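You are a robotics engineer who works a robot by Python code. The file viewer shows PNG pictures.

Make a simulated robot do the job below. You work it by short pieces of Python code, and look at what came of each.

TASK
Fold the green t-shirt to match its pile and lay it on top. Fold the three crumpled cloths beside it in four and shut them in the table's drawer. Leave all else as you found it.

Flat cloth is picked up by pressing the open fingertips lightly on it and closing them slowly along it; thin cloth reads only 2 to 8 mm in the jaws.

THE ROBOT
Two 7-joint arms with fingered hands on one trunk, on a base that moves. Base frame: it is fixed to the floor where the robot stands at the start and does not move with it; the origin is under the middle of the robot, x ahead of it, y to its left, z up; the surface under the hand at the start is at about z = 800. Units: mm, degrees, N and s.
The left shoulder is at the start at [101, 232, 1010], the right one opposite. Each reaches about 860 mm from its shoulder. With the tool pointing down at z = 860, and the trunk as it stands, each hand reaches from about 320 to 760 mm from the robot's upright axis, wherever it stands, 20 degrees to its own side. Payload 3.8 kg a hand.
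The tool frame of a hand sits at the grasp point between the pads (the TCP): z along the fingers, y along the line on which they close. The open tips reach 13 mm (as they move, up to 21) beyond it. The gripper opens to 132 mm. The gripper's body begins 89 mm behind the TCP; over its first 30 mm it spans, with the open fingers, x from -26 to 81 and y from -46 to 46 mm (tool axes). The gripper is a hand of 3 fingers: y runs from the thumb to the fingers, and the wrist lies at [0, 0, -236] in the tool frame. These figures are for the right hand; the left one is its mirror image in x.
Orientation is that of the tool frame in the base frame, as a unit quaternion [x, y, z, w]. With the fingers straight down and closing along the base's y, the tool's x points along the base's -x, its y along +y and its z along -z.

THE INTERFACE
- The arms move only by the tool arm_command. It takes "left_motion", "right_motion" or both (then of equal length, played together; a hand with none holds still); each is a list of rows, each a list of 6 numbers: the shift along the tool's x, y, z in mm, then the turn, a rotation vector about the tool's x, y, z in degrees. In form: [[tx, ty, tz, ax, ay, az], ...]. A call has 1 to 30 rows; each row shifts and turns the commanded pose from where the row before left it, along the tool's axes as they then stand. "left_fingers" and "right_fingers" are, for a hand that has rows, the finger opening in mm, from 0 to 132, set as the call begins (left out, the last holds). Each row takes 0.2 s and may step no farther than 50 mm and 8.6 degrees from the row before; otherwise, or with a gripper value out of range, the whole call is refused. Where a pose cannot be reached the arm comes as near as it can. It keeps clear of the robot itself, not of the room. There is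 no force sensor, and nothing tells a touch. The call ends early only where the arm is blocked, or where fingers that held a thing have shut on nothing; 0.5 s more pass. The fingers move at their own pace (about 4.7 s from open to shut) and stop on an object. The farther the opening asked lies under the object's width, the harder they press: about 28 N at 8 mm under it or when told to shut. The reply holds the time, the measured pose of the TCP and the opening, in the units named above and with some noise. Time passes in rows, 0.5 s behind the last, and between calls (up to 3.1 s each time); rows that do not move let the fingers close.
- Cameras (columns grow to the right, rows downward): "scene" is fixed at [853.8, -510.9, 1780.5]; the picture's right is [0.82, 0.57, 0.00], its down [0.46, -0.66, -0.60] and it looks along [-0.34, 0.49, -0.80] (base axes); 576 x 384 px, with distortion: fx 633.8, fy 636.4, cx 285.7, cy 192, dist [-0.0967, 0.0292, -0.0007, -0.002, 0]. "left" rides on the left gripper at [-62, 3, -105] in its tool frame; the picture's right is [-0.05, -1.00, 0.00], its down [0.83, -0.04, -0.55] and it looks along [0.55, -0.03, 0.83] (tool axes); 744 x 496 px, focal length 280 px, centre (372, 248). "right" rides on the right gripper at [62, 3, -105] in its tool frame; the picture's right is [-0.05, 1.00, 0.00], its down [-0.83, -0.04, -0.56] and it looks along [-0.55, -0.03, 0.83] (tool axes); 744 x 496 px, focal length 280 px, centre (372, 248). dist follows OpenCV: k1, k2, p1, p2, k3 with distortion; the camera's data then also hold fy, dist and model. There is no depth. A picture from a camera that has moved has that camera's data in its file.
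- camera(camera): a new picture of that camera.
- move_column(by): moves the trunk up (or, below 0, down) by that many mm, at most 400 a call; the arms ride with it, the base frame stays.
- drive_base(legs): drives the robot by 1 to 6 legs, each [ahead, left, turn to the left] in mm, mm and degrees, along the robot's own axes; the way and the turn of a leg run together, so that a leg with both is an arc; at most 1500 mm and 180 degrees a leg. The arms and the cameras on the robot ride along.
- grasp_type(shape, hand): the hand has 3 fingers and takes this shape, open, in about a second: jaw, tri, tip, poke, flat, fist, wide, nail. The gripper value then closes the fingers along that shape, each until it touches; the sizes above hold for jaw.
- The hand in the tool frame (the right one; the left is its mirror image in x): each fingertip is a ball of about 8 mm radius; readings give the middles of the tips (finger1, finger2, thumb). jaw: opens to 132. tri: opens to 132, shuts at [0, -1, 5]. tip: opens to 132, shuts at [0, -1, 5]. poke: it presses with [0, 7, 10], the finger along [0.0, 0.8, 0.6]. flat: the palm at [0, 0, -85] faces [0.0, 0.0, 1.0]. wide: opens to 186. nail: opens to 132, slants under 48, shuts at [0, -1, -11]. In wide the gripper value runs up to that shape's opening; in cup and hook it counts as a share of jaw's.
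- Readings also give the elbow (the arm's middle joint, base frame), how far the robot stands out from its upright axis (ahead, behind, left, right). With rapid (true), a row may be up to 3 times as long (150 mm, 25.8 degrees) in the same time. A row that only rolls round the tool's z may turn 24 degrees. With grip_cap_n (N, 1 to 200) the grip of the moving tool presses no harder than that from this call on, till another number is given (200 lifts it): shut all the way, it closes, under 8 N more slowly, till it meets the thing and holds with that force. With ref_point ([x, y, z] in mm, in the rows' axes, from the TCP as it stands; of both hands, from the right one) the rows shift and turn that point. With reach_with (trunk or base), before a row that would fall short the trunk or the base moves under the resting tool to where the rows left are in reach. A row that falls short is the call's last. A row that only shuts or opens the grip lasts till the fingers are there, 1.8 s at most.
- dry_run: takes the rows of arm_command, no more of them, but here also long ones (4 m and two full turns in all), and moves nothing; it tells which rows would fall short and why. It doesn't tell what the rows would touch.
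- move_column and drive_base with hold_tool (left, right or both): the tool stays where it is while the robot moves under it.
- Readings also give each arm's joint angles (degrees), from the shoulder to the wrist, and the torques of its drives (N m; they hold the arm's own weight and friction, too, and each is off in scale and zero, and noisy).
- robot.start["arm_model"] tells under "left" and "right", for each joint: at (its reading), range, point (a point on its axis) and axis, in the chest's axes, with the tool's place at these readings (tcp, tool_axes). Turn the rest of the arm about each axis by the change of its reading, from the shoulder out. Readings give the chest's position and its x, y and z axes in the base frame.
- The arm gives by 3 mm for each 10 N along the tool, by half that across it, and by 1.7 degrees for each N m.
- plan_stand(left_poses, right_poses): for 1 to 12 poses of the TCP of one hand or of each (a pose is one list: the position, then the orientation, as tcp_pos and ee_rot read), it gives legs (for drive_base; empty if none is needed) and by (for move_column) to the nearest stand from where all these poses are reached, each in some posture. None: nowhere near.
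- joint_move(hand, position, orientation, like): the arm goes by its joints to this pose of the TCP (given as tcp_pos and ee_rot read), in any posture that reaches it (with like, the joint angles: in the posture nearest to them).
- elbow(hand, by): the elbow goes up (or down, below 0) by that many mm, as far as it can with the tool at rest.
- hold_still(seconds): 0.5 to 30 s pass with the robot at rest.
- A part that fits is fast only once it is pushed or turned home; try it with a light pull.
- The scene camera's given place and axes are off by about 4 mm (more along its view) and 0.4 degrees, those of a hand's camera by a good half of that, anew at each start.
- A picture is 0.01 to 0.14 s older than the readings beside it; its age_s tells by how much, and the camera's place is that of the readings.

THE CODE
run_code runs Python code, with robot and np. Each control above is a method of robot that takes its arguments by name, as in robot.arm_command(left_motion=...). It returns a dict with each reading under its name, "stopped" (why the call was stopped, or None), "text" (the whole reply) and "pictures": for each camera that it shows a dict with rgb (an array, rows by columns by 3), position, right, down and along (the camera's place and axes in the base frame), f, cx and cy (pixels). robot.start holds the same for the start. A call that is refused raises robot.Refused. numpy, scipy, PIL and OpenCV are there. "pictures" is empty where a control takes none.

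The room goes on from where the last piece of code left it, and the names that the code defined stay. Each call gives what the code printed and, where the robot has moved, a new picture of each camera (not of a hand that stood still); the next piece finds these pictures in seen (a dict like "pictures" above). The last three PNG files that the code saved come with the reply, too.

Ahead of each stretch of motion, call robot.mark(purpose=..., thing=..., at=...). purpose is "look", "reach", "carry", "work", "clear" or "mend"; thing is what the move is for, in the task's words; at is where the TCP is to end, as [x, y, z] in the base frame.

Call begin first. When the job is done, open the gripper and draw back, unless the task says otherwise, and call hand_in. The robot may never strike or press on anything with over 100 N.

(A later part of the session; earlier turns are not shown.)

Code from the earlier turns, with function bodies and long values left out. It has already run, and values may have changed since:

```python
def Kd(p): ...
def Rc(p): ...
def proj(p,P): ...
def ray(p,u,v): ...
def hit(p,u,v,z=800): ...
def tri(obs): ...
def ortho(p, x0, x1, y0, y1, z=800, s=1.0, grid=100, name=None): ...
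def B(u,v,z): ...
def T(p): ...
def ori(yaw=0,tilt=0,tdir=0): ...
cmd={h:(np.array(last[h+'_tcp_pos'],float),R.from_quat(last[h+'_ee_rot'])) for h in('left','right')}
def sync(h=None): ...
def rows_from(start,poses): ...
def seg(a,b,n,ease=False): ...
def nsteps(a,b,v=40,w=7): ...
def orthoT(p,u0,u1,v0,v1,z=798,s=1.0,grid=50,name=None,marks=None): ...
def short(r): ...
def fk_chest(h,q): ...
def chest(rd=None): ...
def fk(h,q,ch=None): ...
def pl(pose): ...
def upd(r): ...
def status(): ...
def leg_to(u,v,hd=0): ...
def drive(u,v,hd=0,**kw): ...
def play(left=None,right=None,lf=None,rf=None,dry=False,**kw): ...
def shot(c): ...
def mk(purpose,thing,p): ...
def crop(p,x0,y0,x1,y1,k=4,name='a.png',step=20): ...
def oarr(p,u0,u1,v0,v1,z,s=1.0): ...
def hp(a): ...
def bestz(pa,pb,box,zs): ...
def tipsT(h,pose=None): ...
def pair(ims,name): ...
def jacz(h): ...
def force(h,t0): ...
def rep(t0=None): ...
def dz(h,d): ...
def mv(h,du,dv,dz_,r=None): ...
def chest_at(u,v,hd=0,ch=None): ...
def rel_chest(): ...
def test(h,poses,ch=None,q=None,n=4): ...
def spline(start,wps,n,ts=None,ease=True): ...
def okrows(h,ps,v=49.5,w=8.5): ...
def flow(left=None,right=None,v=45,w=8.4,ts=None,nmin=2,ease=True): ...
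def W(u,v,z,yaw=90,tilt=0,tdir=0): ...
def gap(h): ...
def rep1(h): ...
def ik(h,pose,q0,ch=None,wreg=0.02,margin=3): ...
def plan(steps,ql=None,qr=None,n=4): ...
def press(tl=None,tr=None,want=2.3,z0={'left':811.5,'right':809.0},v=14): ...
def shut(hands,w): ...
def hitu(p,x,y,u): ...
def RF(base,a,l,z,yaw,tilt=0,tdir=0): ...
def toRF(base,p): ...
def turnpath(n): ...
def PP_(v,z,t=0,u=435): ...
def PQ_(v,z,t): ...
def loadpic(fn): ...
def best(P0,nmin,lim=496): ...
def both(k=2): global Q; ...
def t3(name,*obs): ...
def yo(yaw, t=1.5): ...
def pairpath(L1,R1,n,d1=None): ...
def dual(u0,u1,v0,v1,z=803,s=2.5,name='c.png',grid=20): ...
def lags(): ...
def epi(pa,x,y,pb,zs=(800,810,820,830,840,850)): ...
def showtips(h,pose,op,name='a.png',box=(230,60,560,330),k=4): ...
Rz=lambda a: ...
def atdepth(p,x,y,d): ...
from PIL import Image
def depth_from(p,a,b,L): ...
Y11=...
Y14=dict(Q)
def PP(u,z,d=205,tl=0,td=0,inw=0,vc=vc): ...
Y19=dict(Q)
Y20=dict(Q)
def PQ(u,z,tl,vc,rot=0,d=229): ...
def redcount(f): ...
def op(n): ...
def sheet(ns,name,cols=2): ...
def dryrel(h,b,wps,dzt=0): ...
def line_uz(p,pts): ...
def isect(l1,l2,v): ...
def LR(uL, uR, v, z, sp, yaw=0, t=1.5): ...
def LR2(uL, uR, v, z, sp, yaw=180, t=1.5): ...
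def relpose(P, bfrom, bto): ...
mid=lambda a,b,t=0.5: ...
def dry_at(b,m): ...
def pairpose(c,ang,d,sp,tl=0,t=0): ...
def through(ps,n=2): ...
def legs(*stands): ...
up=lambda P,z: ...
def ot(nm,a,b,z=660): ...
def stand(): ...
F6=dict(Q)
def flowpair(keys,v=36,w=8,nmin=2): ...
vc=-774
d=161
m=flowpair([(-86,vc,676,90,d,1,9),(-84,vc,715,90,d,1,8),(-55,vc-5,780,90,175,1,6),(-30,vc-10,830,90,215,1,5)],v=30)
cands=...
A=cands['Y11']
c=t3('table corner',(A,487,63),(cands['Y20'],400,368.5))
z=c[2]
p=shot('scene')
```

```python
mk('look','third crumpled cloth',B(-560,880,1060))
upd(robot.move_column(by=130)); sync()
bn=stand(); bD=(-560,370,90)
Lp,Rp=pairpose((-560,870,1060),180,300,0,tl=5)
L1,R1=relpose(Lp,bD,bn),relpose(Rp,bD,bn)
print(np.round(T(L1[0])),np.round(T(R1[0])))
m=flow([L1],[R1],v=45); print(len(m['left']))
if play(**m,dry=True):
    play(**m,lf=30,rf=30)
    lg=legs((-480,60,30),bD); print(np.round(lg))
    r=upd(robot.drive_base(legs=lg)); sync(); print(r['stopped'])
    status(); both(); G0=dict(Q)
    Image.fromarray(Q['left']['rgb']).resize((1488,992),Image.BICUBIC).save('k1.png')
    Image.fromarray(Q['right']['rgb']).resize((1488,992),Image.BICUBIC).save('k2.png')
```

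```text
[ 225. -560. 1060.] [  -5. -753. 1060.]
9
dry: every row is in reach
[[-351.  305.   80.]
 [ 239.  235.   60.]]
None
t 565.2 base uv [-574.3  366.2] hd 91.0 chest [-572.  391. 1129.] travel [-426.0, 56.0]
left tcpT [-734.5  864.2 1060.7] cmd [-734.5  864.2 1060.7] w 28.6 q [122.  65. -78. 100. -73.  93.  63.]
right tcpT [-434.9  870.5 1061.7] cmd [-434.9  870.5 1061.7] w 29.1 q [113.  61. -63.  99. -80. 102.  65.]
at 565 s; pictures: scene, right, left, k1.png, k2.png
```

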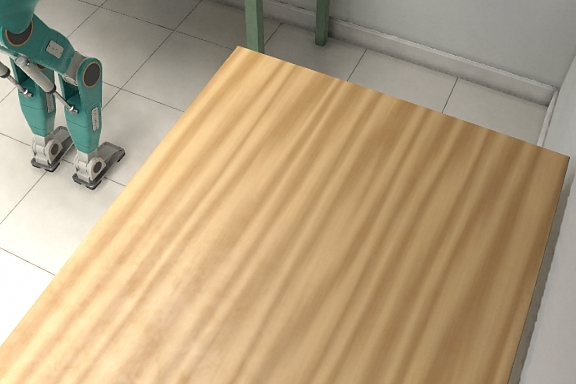

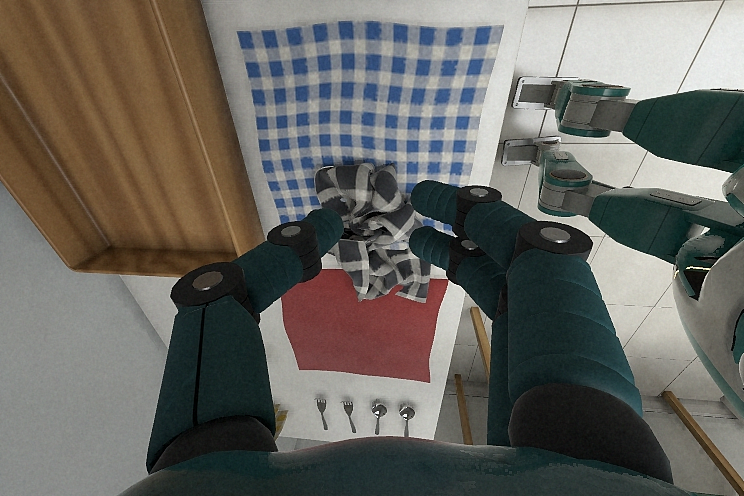

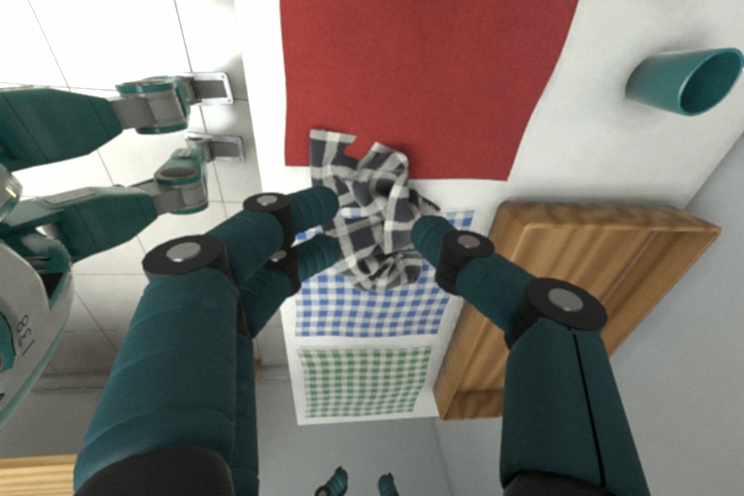

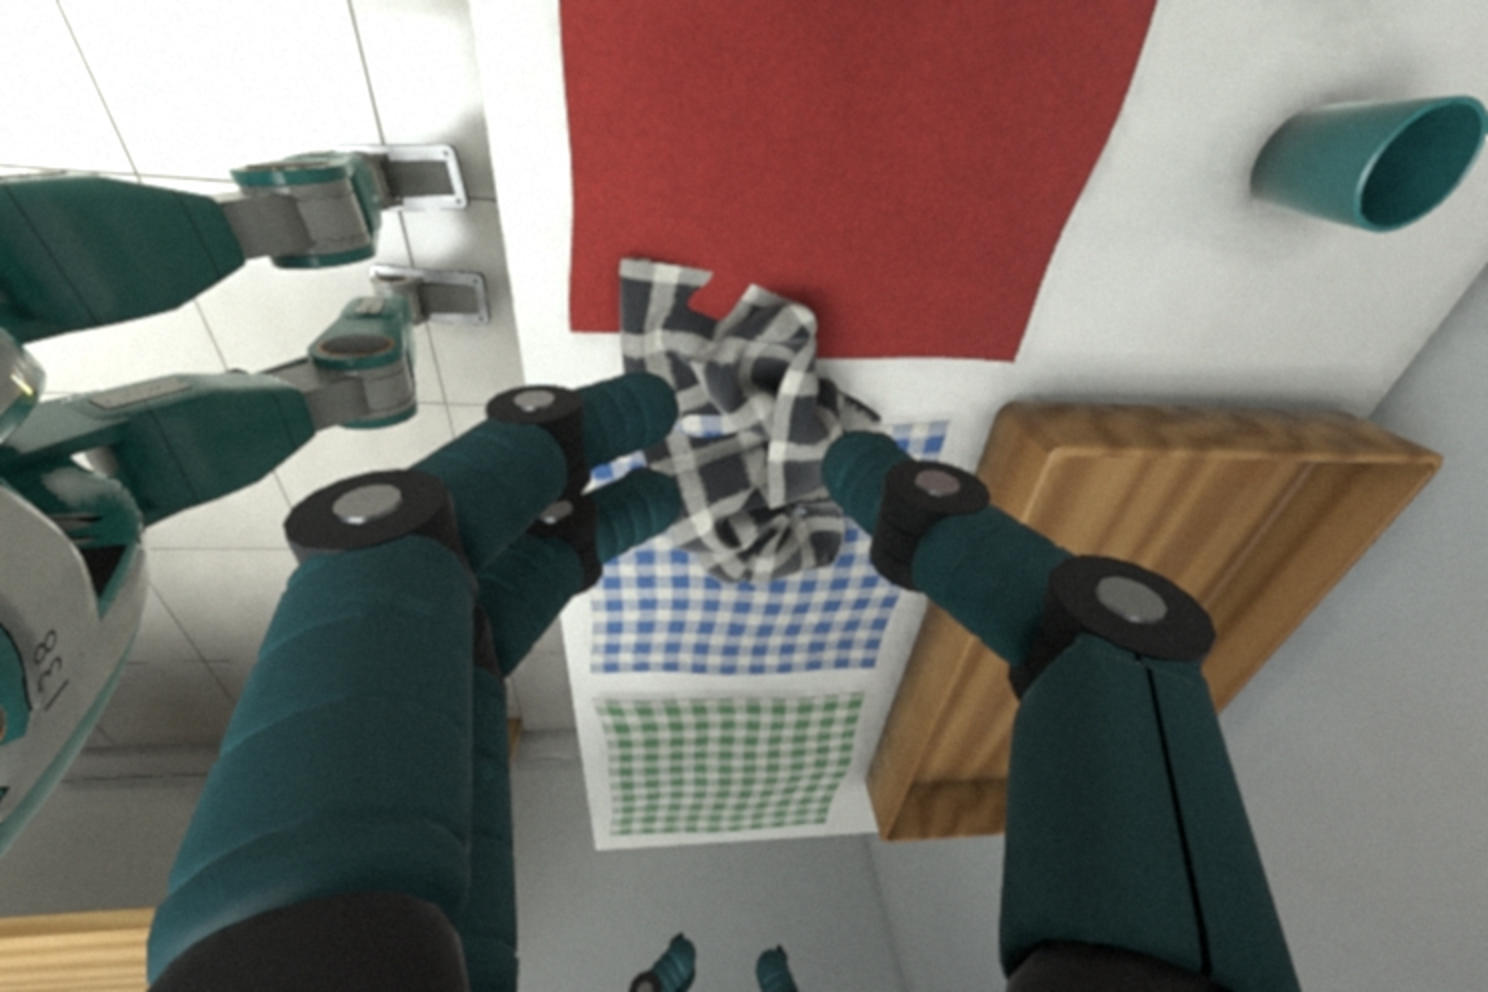

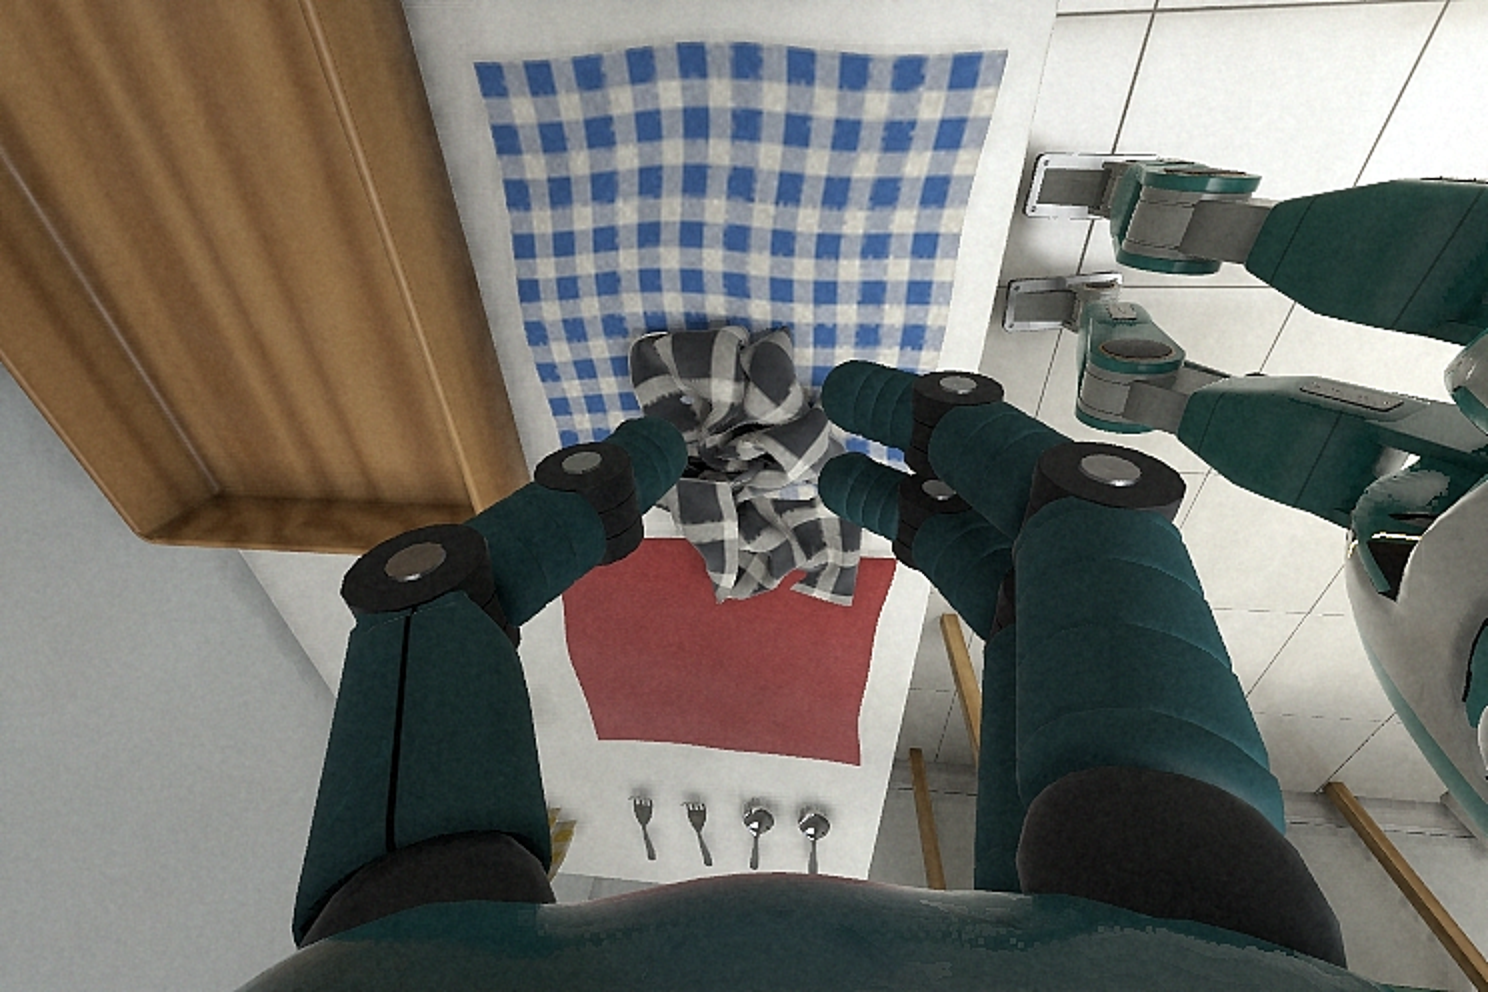

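```python
Lq,Rq=Q['left'],Q['right']
t3('red napkin corner',(Lq,285.5,165.5),(Rq,447.5,280))
t3('blue corner',(Lq,295.5,336),(Rq,503.5,25.5))
t3('blue corner2',(Lq,438,333.5),(Rq,237,31))
t3('corner A',(Lq,310.5,130),(Rq,426,302))
t3('corner B?',(Lq,356,135.5),(Rq,395.5,294))
t3('corner C?',(Lq,376,142),(Rq,360,302))
pair([crop(Lq,295,115,455,300,k=6,name=None,step=10),crop(Rq,300,150,445,315,k=6,name=None,step=10)],'k1.png')
```

```text
red napkin corner [-677.5  778.9  800.5] [[-1.6, 0.1], [-1.2, -0.2]]
blue corner [-348.   764.5  803.8] [[-1.9, 0.5], [-3.8, 0.5]]
blue corner2 [-340.9 1046.5  797.9] [[-3.6, -1.0], [-7.1, 0.5]]
corner A [-723.3  812.1  806.8] [[-2.6, 0.0], [-1.7, -0.2]]
corner B? [-717.7  865.9  796.2] [[-3.0, -0.0], [-2.1, 0.0]]
corner C? [-715.7  907.4  820.1] [[12.4, 1.7], [8.8, -0.2]]
at 565 s; pictures: k1.png
```

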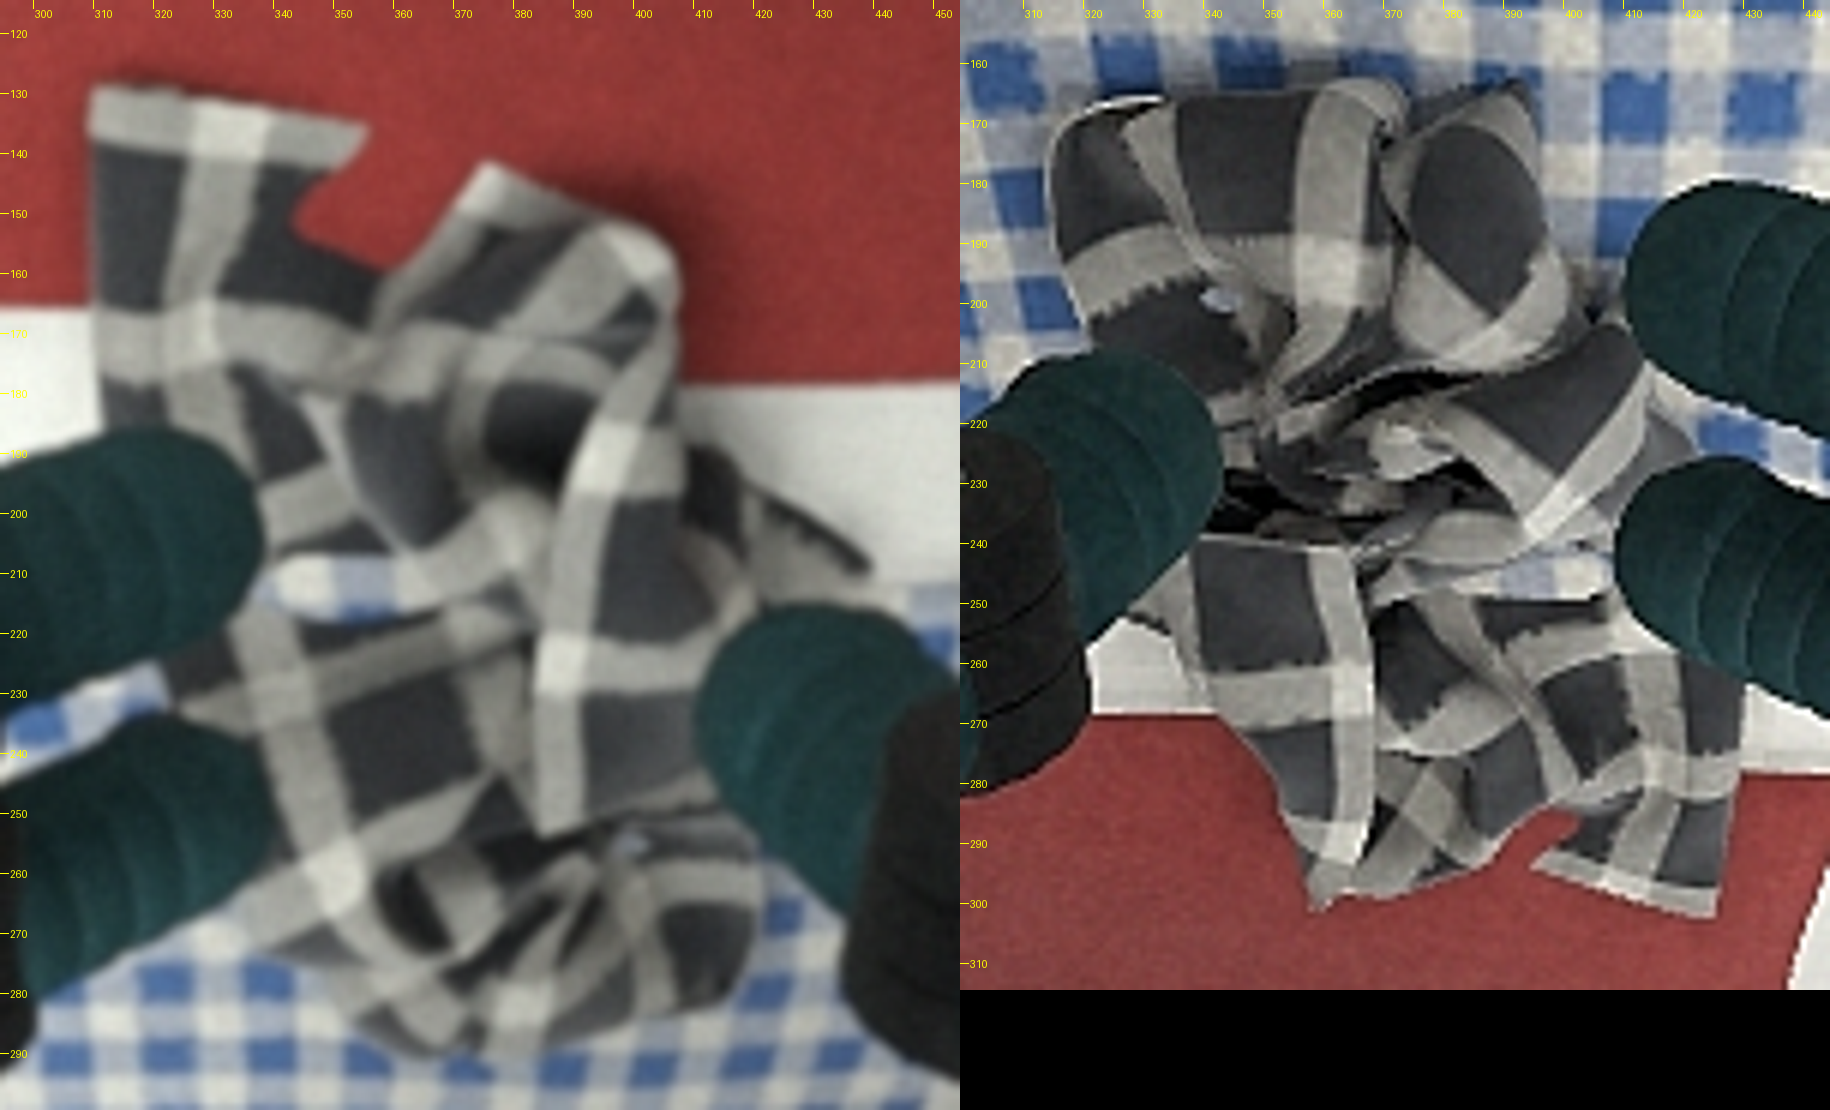

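```python
t3('D tip',(Lq,384.5,253.5),(Rq,365,240.5))
t3('D band inner',(Lq,391.5,252.5),(Rq,358,240))
t3('cross1',(Lq,388,225),(Rq,365,265))
t3('cross2',(Lq,396,191),(Rq,364,290))
t3('D side hem',(Lq,412,249),(Rq,337.5,238.5))
t3('band1 right',(Lq,411,225),(Rq,340,265.5))
t3('A cross',(Lq,333,135),(Rq,411,296))
t3('A cross2',(Lq,327,170),(Rq,416,277))
t3('near flap cross',(Lq,351,262),(Rq,396,233))
t3('near flap corner',(Lq,338,270),(Rq,411,212))
t3('back roll cross',(Lq,382,282),(Rq,360,194))
t3('back roll cross2',(Lq,365,284),(Rq,385,206))
for x,y in ((384.5,253.5),(351,262),(382,282),(378,207),(395,260)): print((x,y),epi(Lq,x,y,Rq,(800,815,830,845,860)))
dual(-760,-480,770,1030,z=830,s=3,name='k2.png')
```

```text
D tip [-574.6  908.5  847.8] [[-3.1, -0.2], [-3.2, 0.3]]
D band inner [-575.3  918.5  846. ] [[-3.2, -0.2], [-3.2, 0.4]]
cross1 [-618.5  910.1  844.8] [[-2.7, -0.2], [-2.4, 0.3]]
cross2 [-666.6  914.4  845.5] [[-3.3, -0.2], [-2.6, 0.3]]
D side hem [-577.7  948.6  839.9] [[-3.3, -0.4], [-3.4, 0.5]]
band1 right [-619.5  943.8  845.8] [[-0.4, -0.0], [-0.4, 0.1]]
A cross [-717.6  838.1  799.7] [[-2.6, -0.0], [-1.8, -0.1]]
A cross2 [-673.8  830.9  800.2] [[-1.8, 0.0], [-1.4, -0.1]]
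near flap cross [-560.5  864.5  849.4] [[-1.4, 0.0], [-1.5, 0.0]]
near flap corner [-536.1  846.1  836.8] [[-1.5, 0.1], [-1.7, 0.0]]
back roll cross [-512.3  912.7  836.3] [[-2.4, -0.2], [-2.9, 0.3]]
back roll cross2 [-521.6  882.4  851.5] [[-4.0, -0.0], [-4.8, 0.3]]
(384.5, 253.5) [(800, [355.0, 202.8]), (815, [356.1, 214.2]), (830, [357.2, 226.0]), (845, [358.4, 238.2]), (860, [359.6, 250.9])]
(351, 262) [(800, [392.4, 191.7]), (815, [392.6, 203.7]), (830, [392.8, 216.2]), (845, [392.9, 229.1]), (860, [393.1, 242.5])]
(382, 282) [(800, [350.9, 160.6]), (815, [352.1, 174.1]), (830, [353.5, 188.0]), (845, [354.8, 202.4]), (860, [356.2, 217.2])]
(378, 207) [(800, [369.3, 250.4]), (815, [370.0, 259.6]), (830, [370.7, 269.2]), (845, [371.4, 279.2]), (860, [372.1, 289.7])]
(395, 260) [(800, [341.3, 194.3]), (815, [342.7, 206.1]), (830, [344.2, 218.2]), (845, [345.8, 230.8]), (860, [347.4, 243.8])]
at 565 s; pictures: k2.png
```

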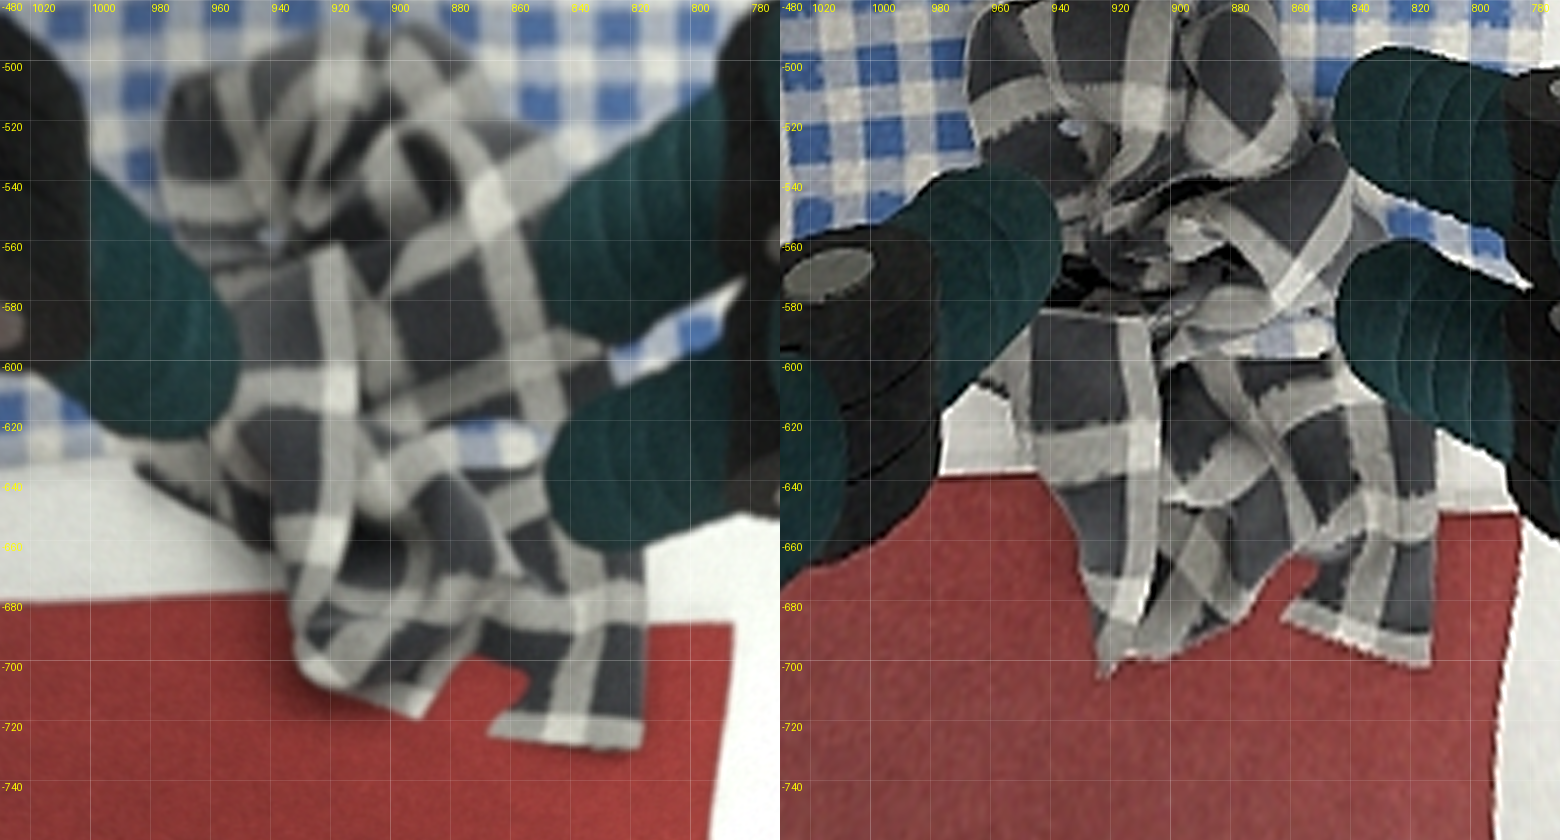

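```python
t3('near band end',(Lq,376,245),(Rq,378,217))
t3('near band mid',(Lq,364,254),(Rq,387,225))
t3('bright patch',(Lq,376,232),(Rq,374,224))
t3('low cross',(Lq,376,218),(Rq,376,238))
t3('low cross b',(Lq,341,229),(Rq,408,234))
for x,y in ((376,218),(376,232),(341,229),(360,236)): print((x,y),epi(Lq,x,y,Rq,(800,810,820,830,840)))
pair([crop(Lq,345,195,425,270,k=11,name=None,step=5),crop(Rq,335,200,415,275,k=11,name=None,step=5)],'k1.png')
print(np.round(T(hit(Lq,240,30,800))),np.round(T(hit(Lq,295,400,800))),np.round(T(hit(Rq,525,10,800))),np.round(T(hit(Rq,440,415,800))))
print('cup',np.round(T(hit(Lq,645,85,800))),'tray',np.round(T(hit(Lq,500,205,800))))
```

```text
near band end [-561.   897.8  805.9] [[-5.5, -0.1], [-5.8, 0.6]]
near band mid [-560.3  880.7  829.4] [[-3.7, -0.0], [-4.0, 0.2]]
bright patch [-578.   901.3  795.2] [[-3.1, -0.1], [-3.1, 0.3]]
low cross [-602.5  899.1  795.7] [[-3.4, -0.1], [-3.2, 0.3]]
low cross b [-587.9  848.8  805.4] [[-2.4, 0.1], [-2.4, 0.0]]
(376, 218) [(800, [369.8, 240.9]), (810, [370.2, 247.3]), (820, [370.7, 253.8]), (830, [371.2, 260.6]), (840, [371.6, 267.5])]
(376, 232) [(800, [367.9, 227.4]), (810, [368.4, 234.2]), (820, [368.9, 241.1]), (830, [369.4, 248.3]), (840, [370.0, 255.6])]
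(341, 229) [(800, [403.3, 230.4]), (810, [403.2, 237.2]), (820, [403.2, 244.2]), (830, [403.1, 251.4]), (840, [403.0, 258.7])]
(360, 236) [(800, [383.9, 223.2]), (810, [384.1, 230.2]), (820, [384.4, 237.3]), (830, [384.6, 244.6]), (840, [384.9, 252.1])]
[-813.  750.  800.] [-112.  748.  800.] [-336.  742.  800.] [-1119.   745.   800.]
cup [-796. 1221.  800.] tray [-631. 1089.  800.]
at 565 s; pictures: k1.png
```

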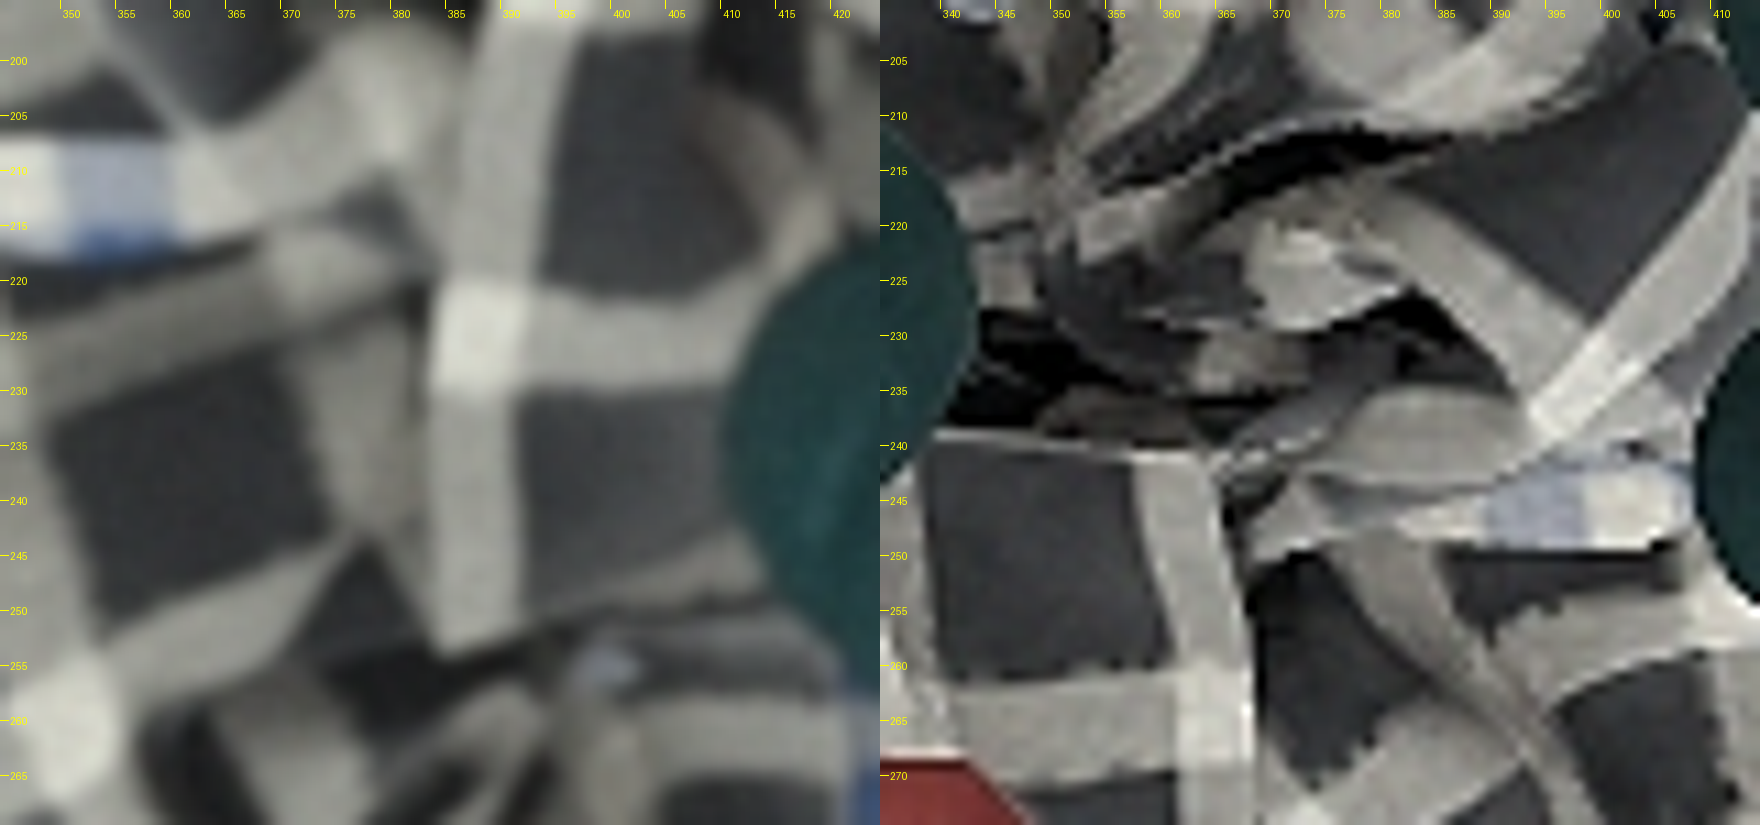

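```python
o=ori(180,55,90)
mk('reach','third cloth corner',B(-600,926,845))
m=flow([(B(-800,850,1060),cmd['left'][1]),(B(-850,830,1060),cmd['left'][1])],[(B(-540,880,960),ori(180,35,90)),(B(-600,893,880),o)],v=36)
ext=seg(m['right'][-1],(B(-600,902,846),o),2)+seg((B(-600,902,846),o),(B(-600,926,845),o),2)
if play(m['left'],m['right']+ext,dry=True):
    play(**m); lags()
    both(); G1=dict(Q)
    showtips('right',(B(-600,926,845),o),30,name='k1.png',box=(220,100,540,380),k=4)
```

```text
dry: every row is in reach
left lag 0.3 [-850.   829.4 1060.3] [[-12.0, 22.9, 6.2], [12.2, 23.1, 6.0], [-0.1, -24.1, 3.0]] 28.6
right lag -0.1 [-600.   893.1  879.9] [[11.9, 23.1, 4.1], [-11.9, 23.6, 5.9], [0.1, -24.9, 3.7]] 29.1
at 567 s; pictures: scene, right, left, k1.png
```

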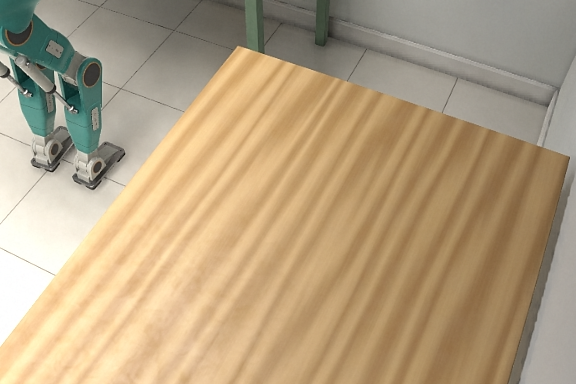

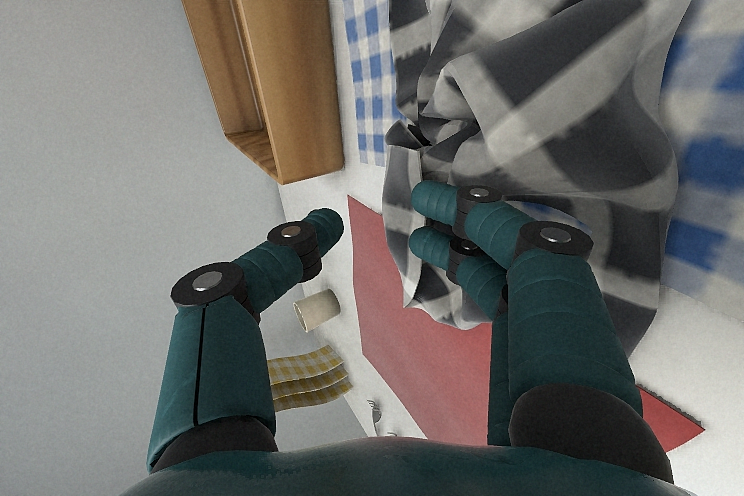

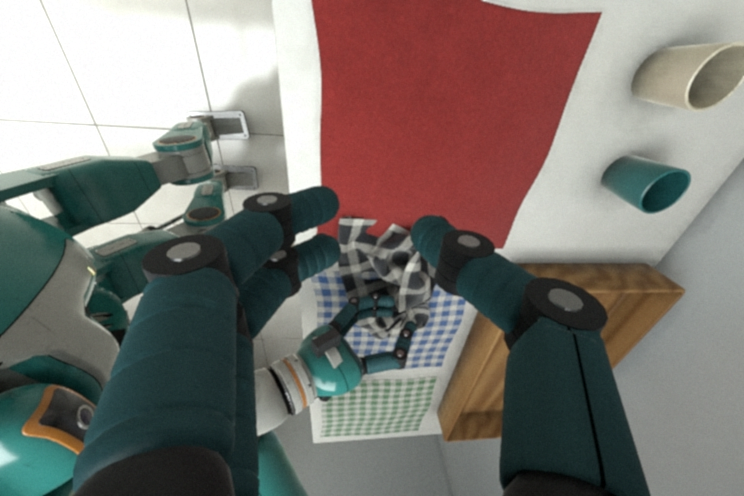

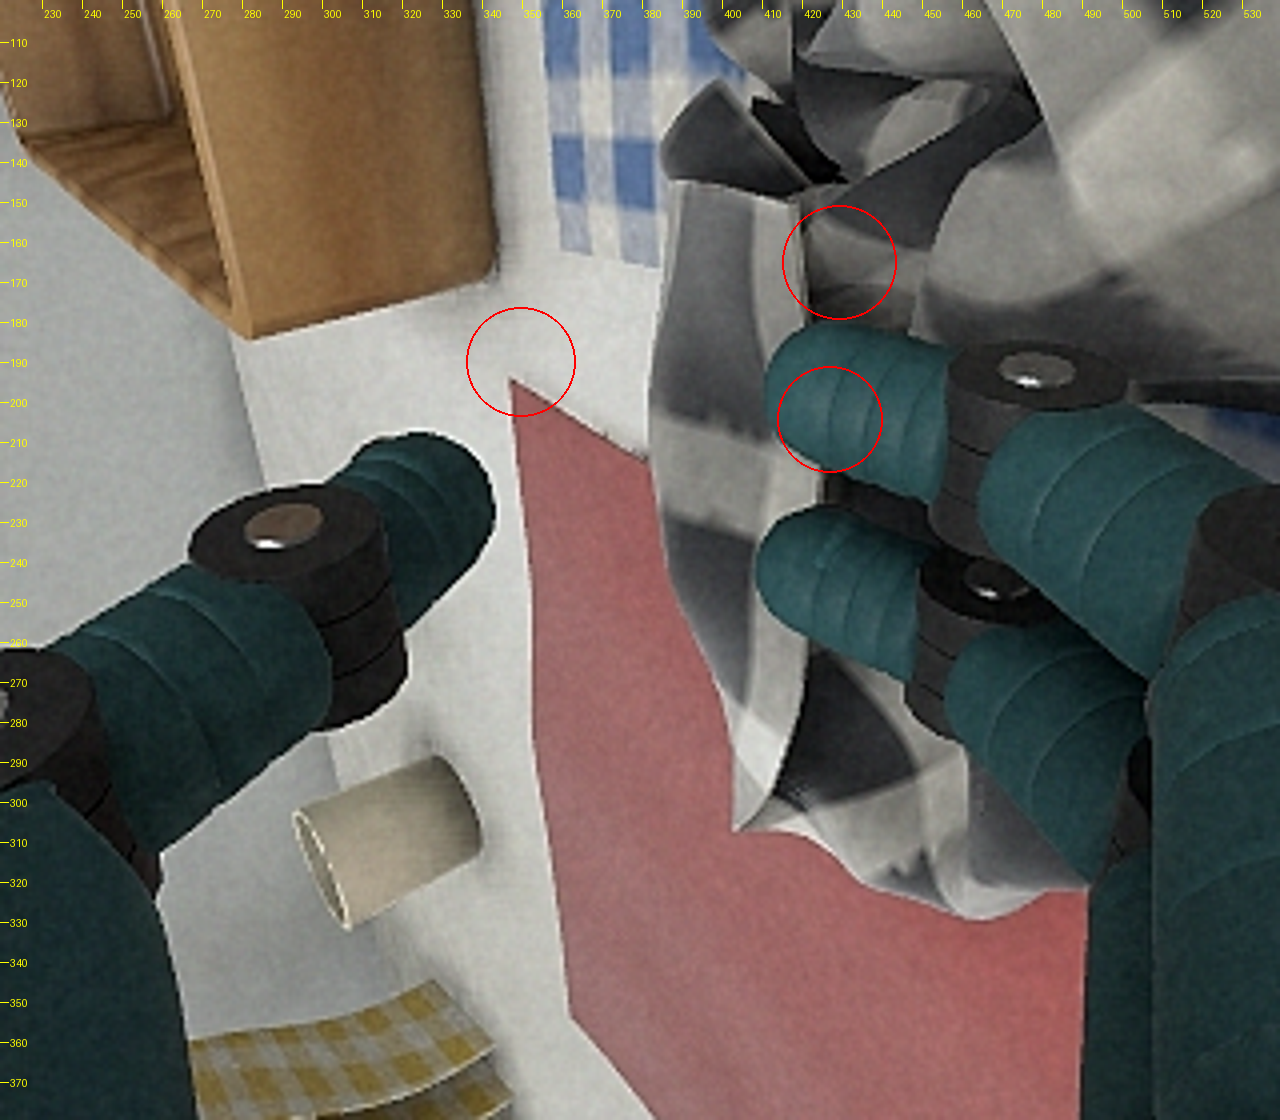

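```python
R0,R1_=G0['right'],G1['right']
t3('D tip',(R0,365,240.5),(R1_,419,150))
t3('D band inner',(R0,358,240),(R1_,408,149))
t3('D side hem',(R0,337.5,238.5),(R1_,388,145))
t3('cross1 inner top',(R0,361,261),(R1_,410,210))
t3('band1 far',(R0,340,263),(R1_,382,203))
t3('near cross',(R0,396,233),(R1_,515,135))
```

```text
D tip [-574.5  904.2  844.7] [[0.2, -0.9], [-1.6, 2.4]]
D band inner [-576.   914.4  842.3] [[0.2, -0.6], [-1.0, 1.5]]
D side hem [-581.3  945.9  830.7] [[0.1, -0.6], [-0.8, 1.3]]
cross1 inner top [-610.   912.1  842.5] [[0.1, -1.5], [-1.8, 3.3]]
band1 far [-618.   944.5  838.2] [[0.0, -1.3], [-1.3, 2.7]]
near cross [-562.9  861.7  841.8] [[0.8, -1.3], [-5.2, 4.7]]
at 567 s; pictures: none, as the robot has not moved
```

```python
P0=(B(-600,896,850),o);P1=(B(-600,904,843),o);P2=(B(-600,922,842),o)
play(right=seg(cmd['right'],P0,2)+seg(P0,P1,1)+seg(P1,P2,3)); lags()
both(); G2=dict(Q)
pair([crop(Q['right'],280,110,520,350,k=4,name=None,step=10),crop(Q['left'],310,200,450,350,k=6,name=None,step=10)],'k1.png')
```

```text
left lag 0.2 [-849.7  829.7 1060.2] [[-12.0, 22.9, 6.2], [12.2, 23.1, 6.0], [-0.1, -24.1, 3.0]] 28.6
right lag 0.4 [-600.   922.3  842.4] [[11.9, 23.1, 4.1], [-11.9, 23.6, 5.9], [0.1, -24.9, 3.7]] 29.1
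at 569 s; pictures: scene, right, k1.png
```

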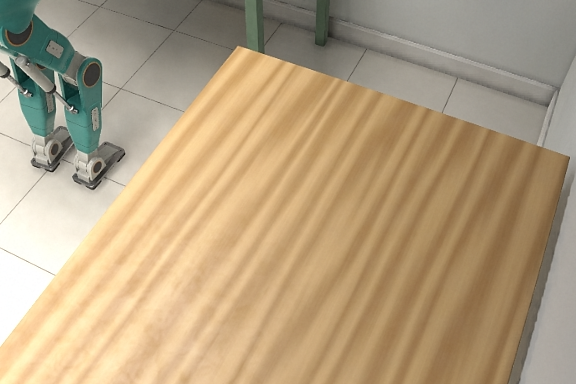

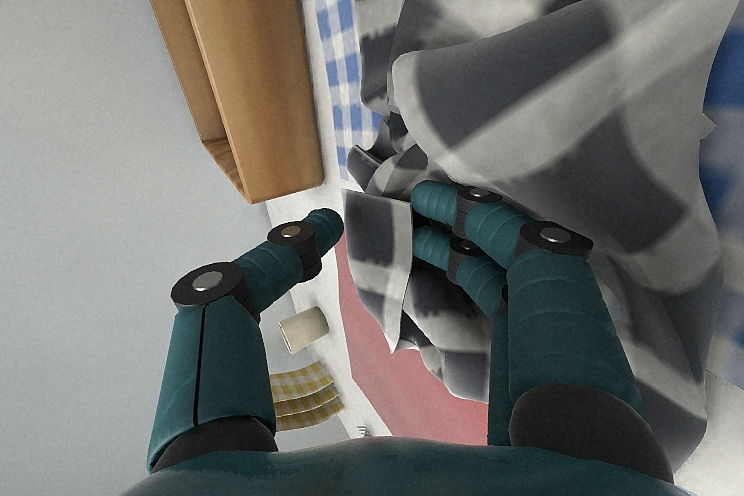

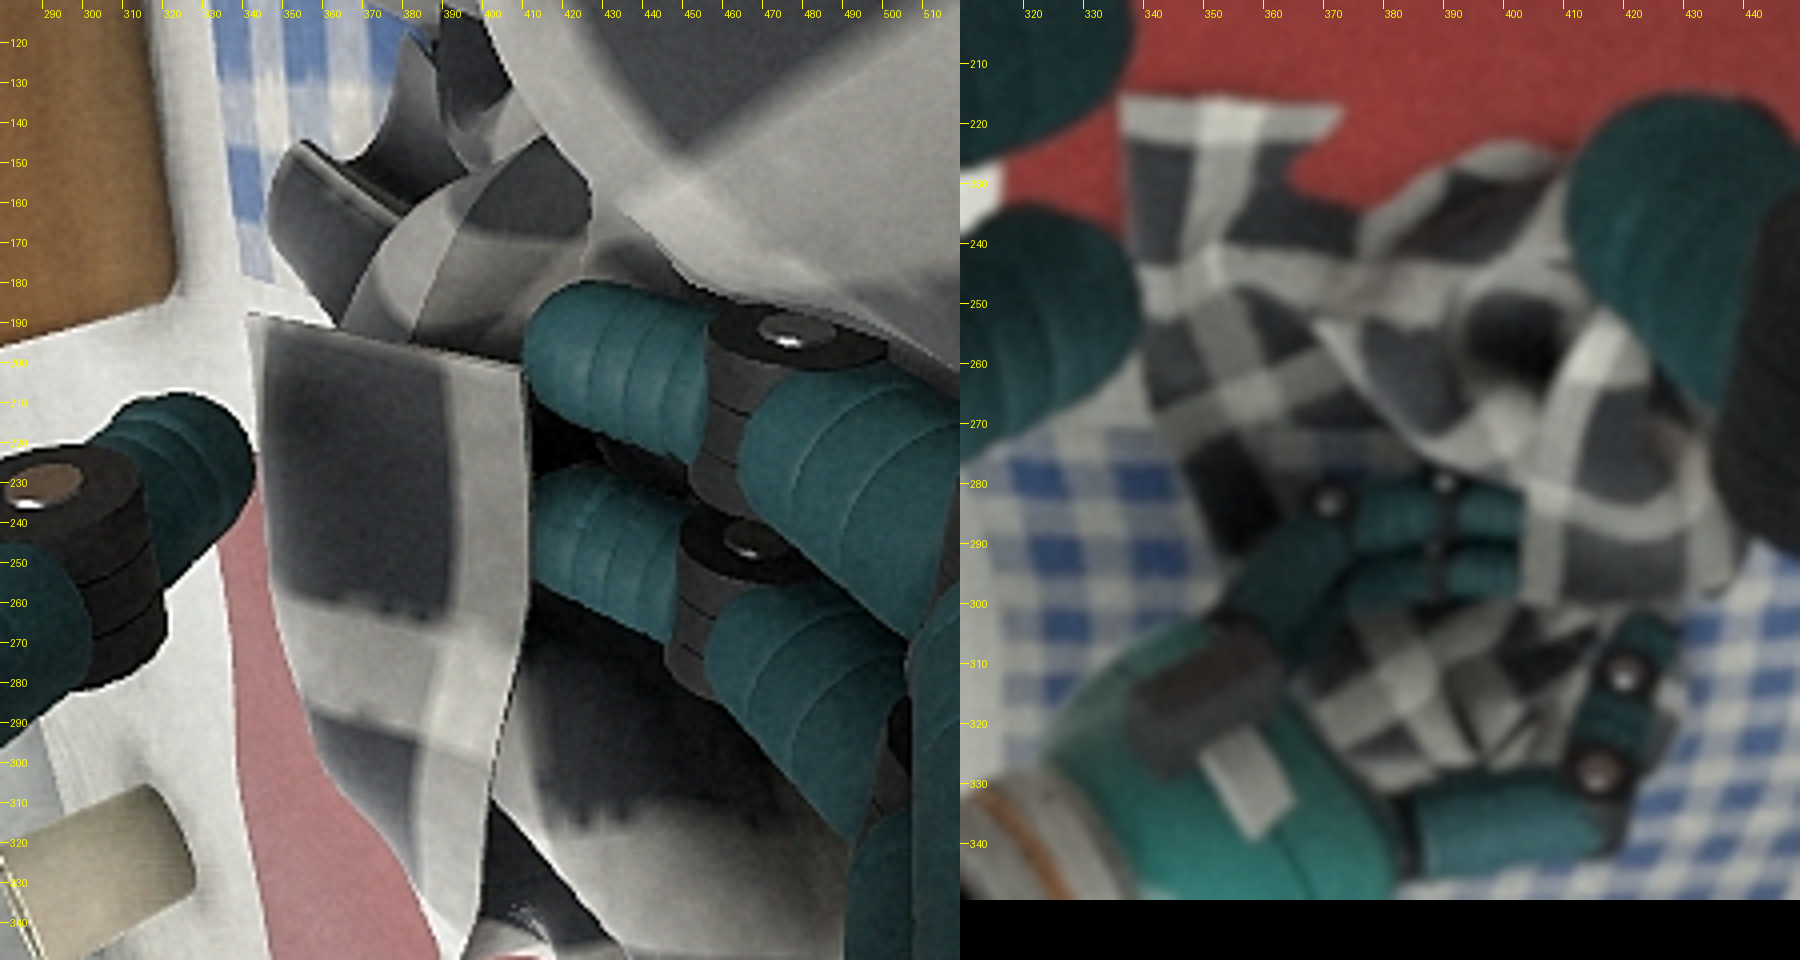

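```python
X=t3('D tip',(Q['right'],410,201),(Q['left'],403,300))
du=np.clip(X[0]-24+600,-8,3)
tgt=(B(-600+du,923,842),o)
play(right=seg(cmd['right'],tgt,2)+[tgt]*5,rf=0); lags(); print(gap('right'))
both(); G3=dict(Q)
pair([crop(Q['right'],280,110,520,350,k=4,name=None,step=10),crop(Q['left'],310,200,450,350,k=6,name=None,step=10)],'k1.png')
```

```text
D tip [-585.8  918.8  829.5] [[-9.5, -4.0], [-2.0, -1.7]]
left lag 0.2 [-849.7  829.7 1060.2] [[-12.0, 22.9, 6.2], [12.2, 23.1, 6.0], [-0.1, -24.1, 3.0]] 28.6
right lag 0.2 [-607.9  923.5  842.2] [[11.6, 2.9, 5.2], [-11.9, 2.1, 5.9], [-0.8, -5.9, 3.2]] 0.0
8.4
at 571 s; pictures: scene, right, k1.png
```

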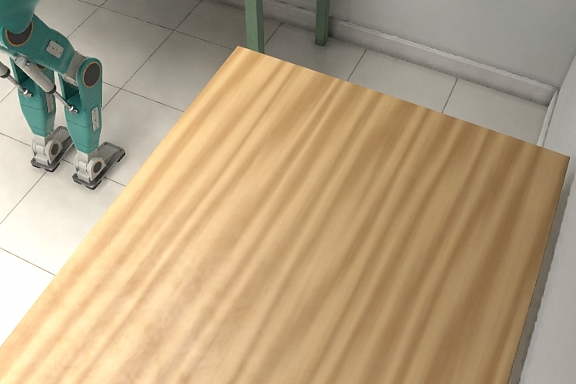

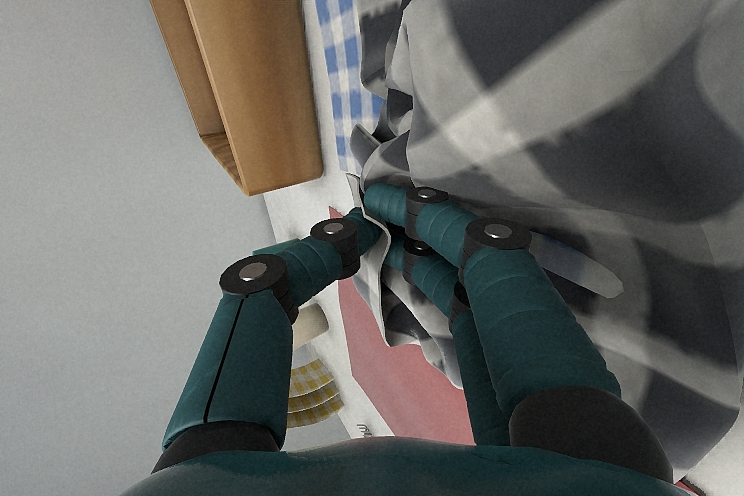

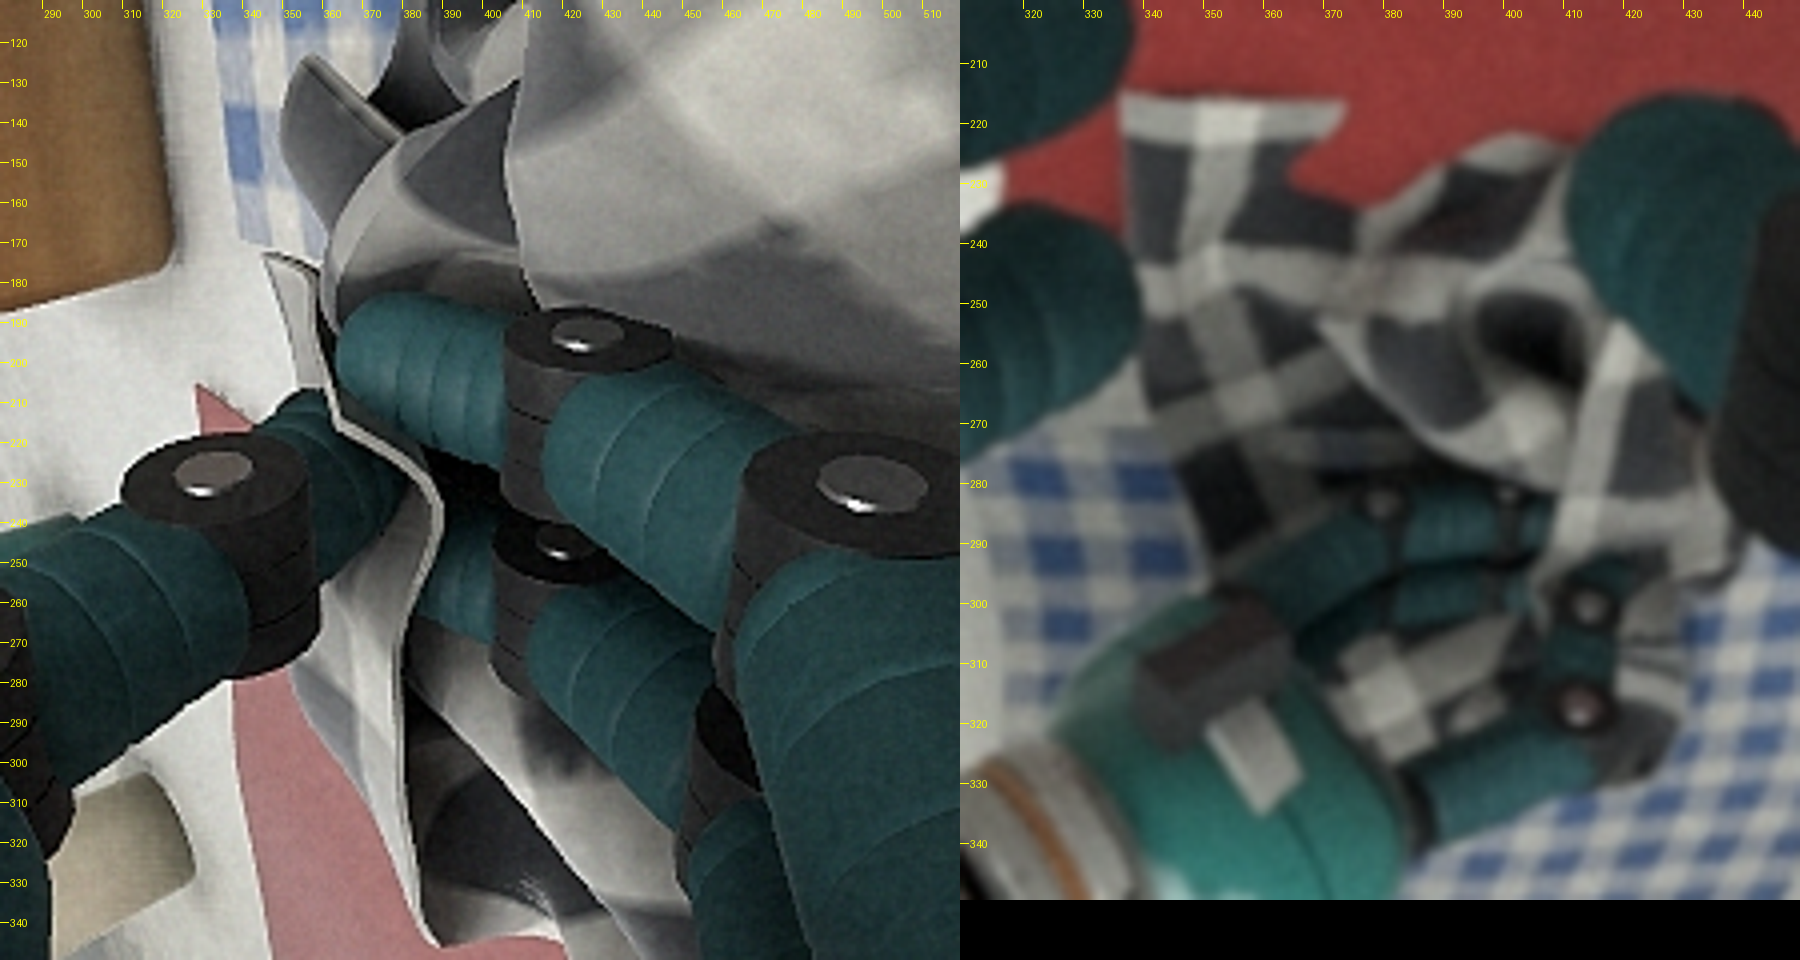

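```python
bn=stand(); b0=(-150,-201,0)
Rf=relpose(W(385,-250,1305,90,16,60),b0,bn); Lf=relpose(W(365,-40,1100,90,76,-90),b0,bn)
print(np.round(T(Rf[0])),np.round(T(Lf[0])))
R1w=(B(-606,921,900),ori(180,50,90)); R2w=(B(-580,910,1100),ori(180,30,110))
Lm=mid(cmd['left'],Lf); Lm=(Lm[0]+B(-20,0,0),Lm[1])
m=flow([mid(cmd['left'],Lm),Lm,Lf],[R1w,R2w,Rf],v=34)
print(len(m['left']))
if play(**m,dry=True):
    mk('carry','third cloth',Rf[0])
    play(**m,lf=36); lags(); print(gap('right'))
    both(); G4=dict(Q)
```

```text
[-535.  902. 1305.] [-744.  878. 1100.]
18
dry: every row is in reach
left lag -0.7 [-744.5  878.6 1099.3] [[-11.7, 26.2, 6.2], [12.0, 25.6, 6.9], [-0.5, -26.8, 4.0]] 34.2
right lag -0.1 [-534.8  901.9 1304.9] [[11.4, 2.2, 5.1], [-11.8, 1.4, 6.0], [0.2, -4.7, 4.4]] 0.0
6.5
at 575 s; pictures: scene, right, left
```

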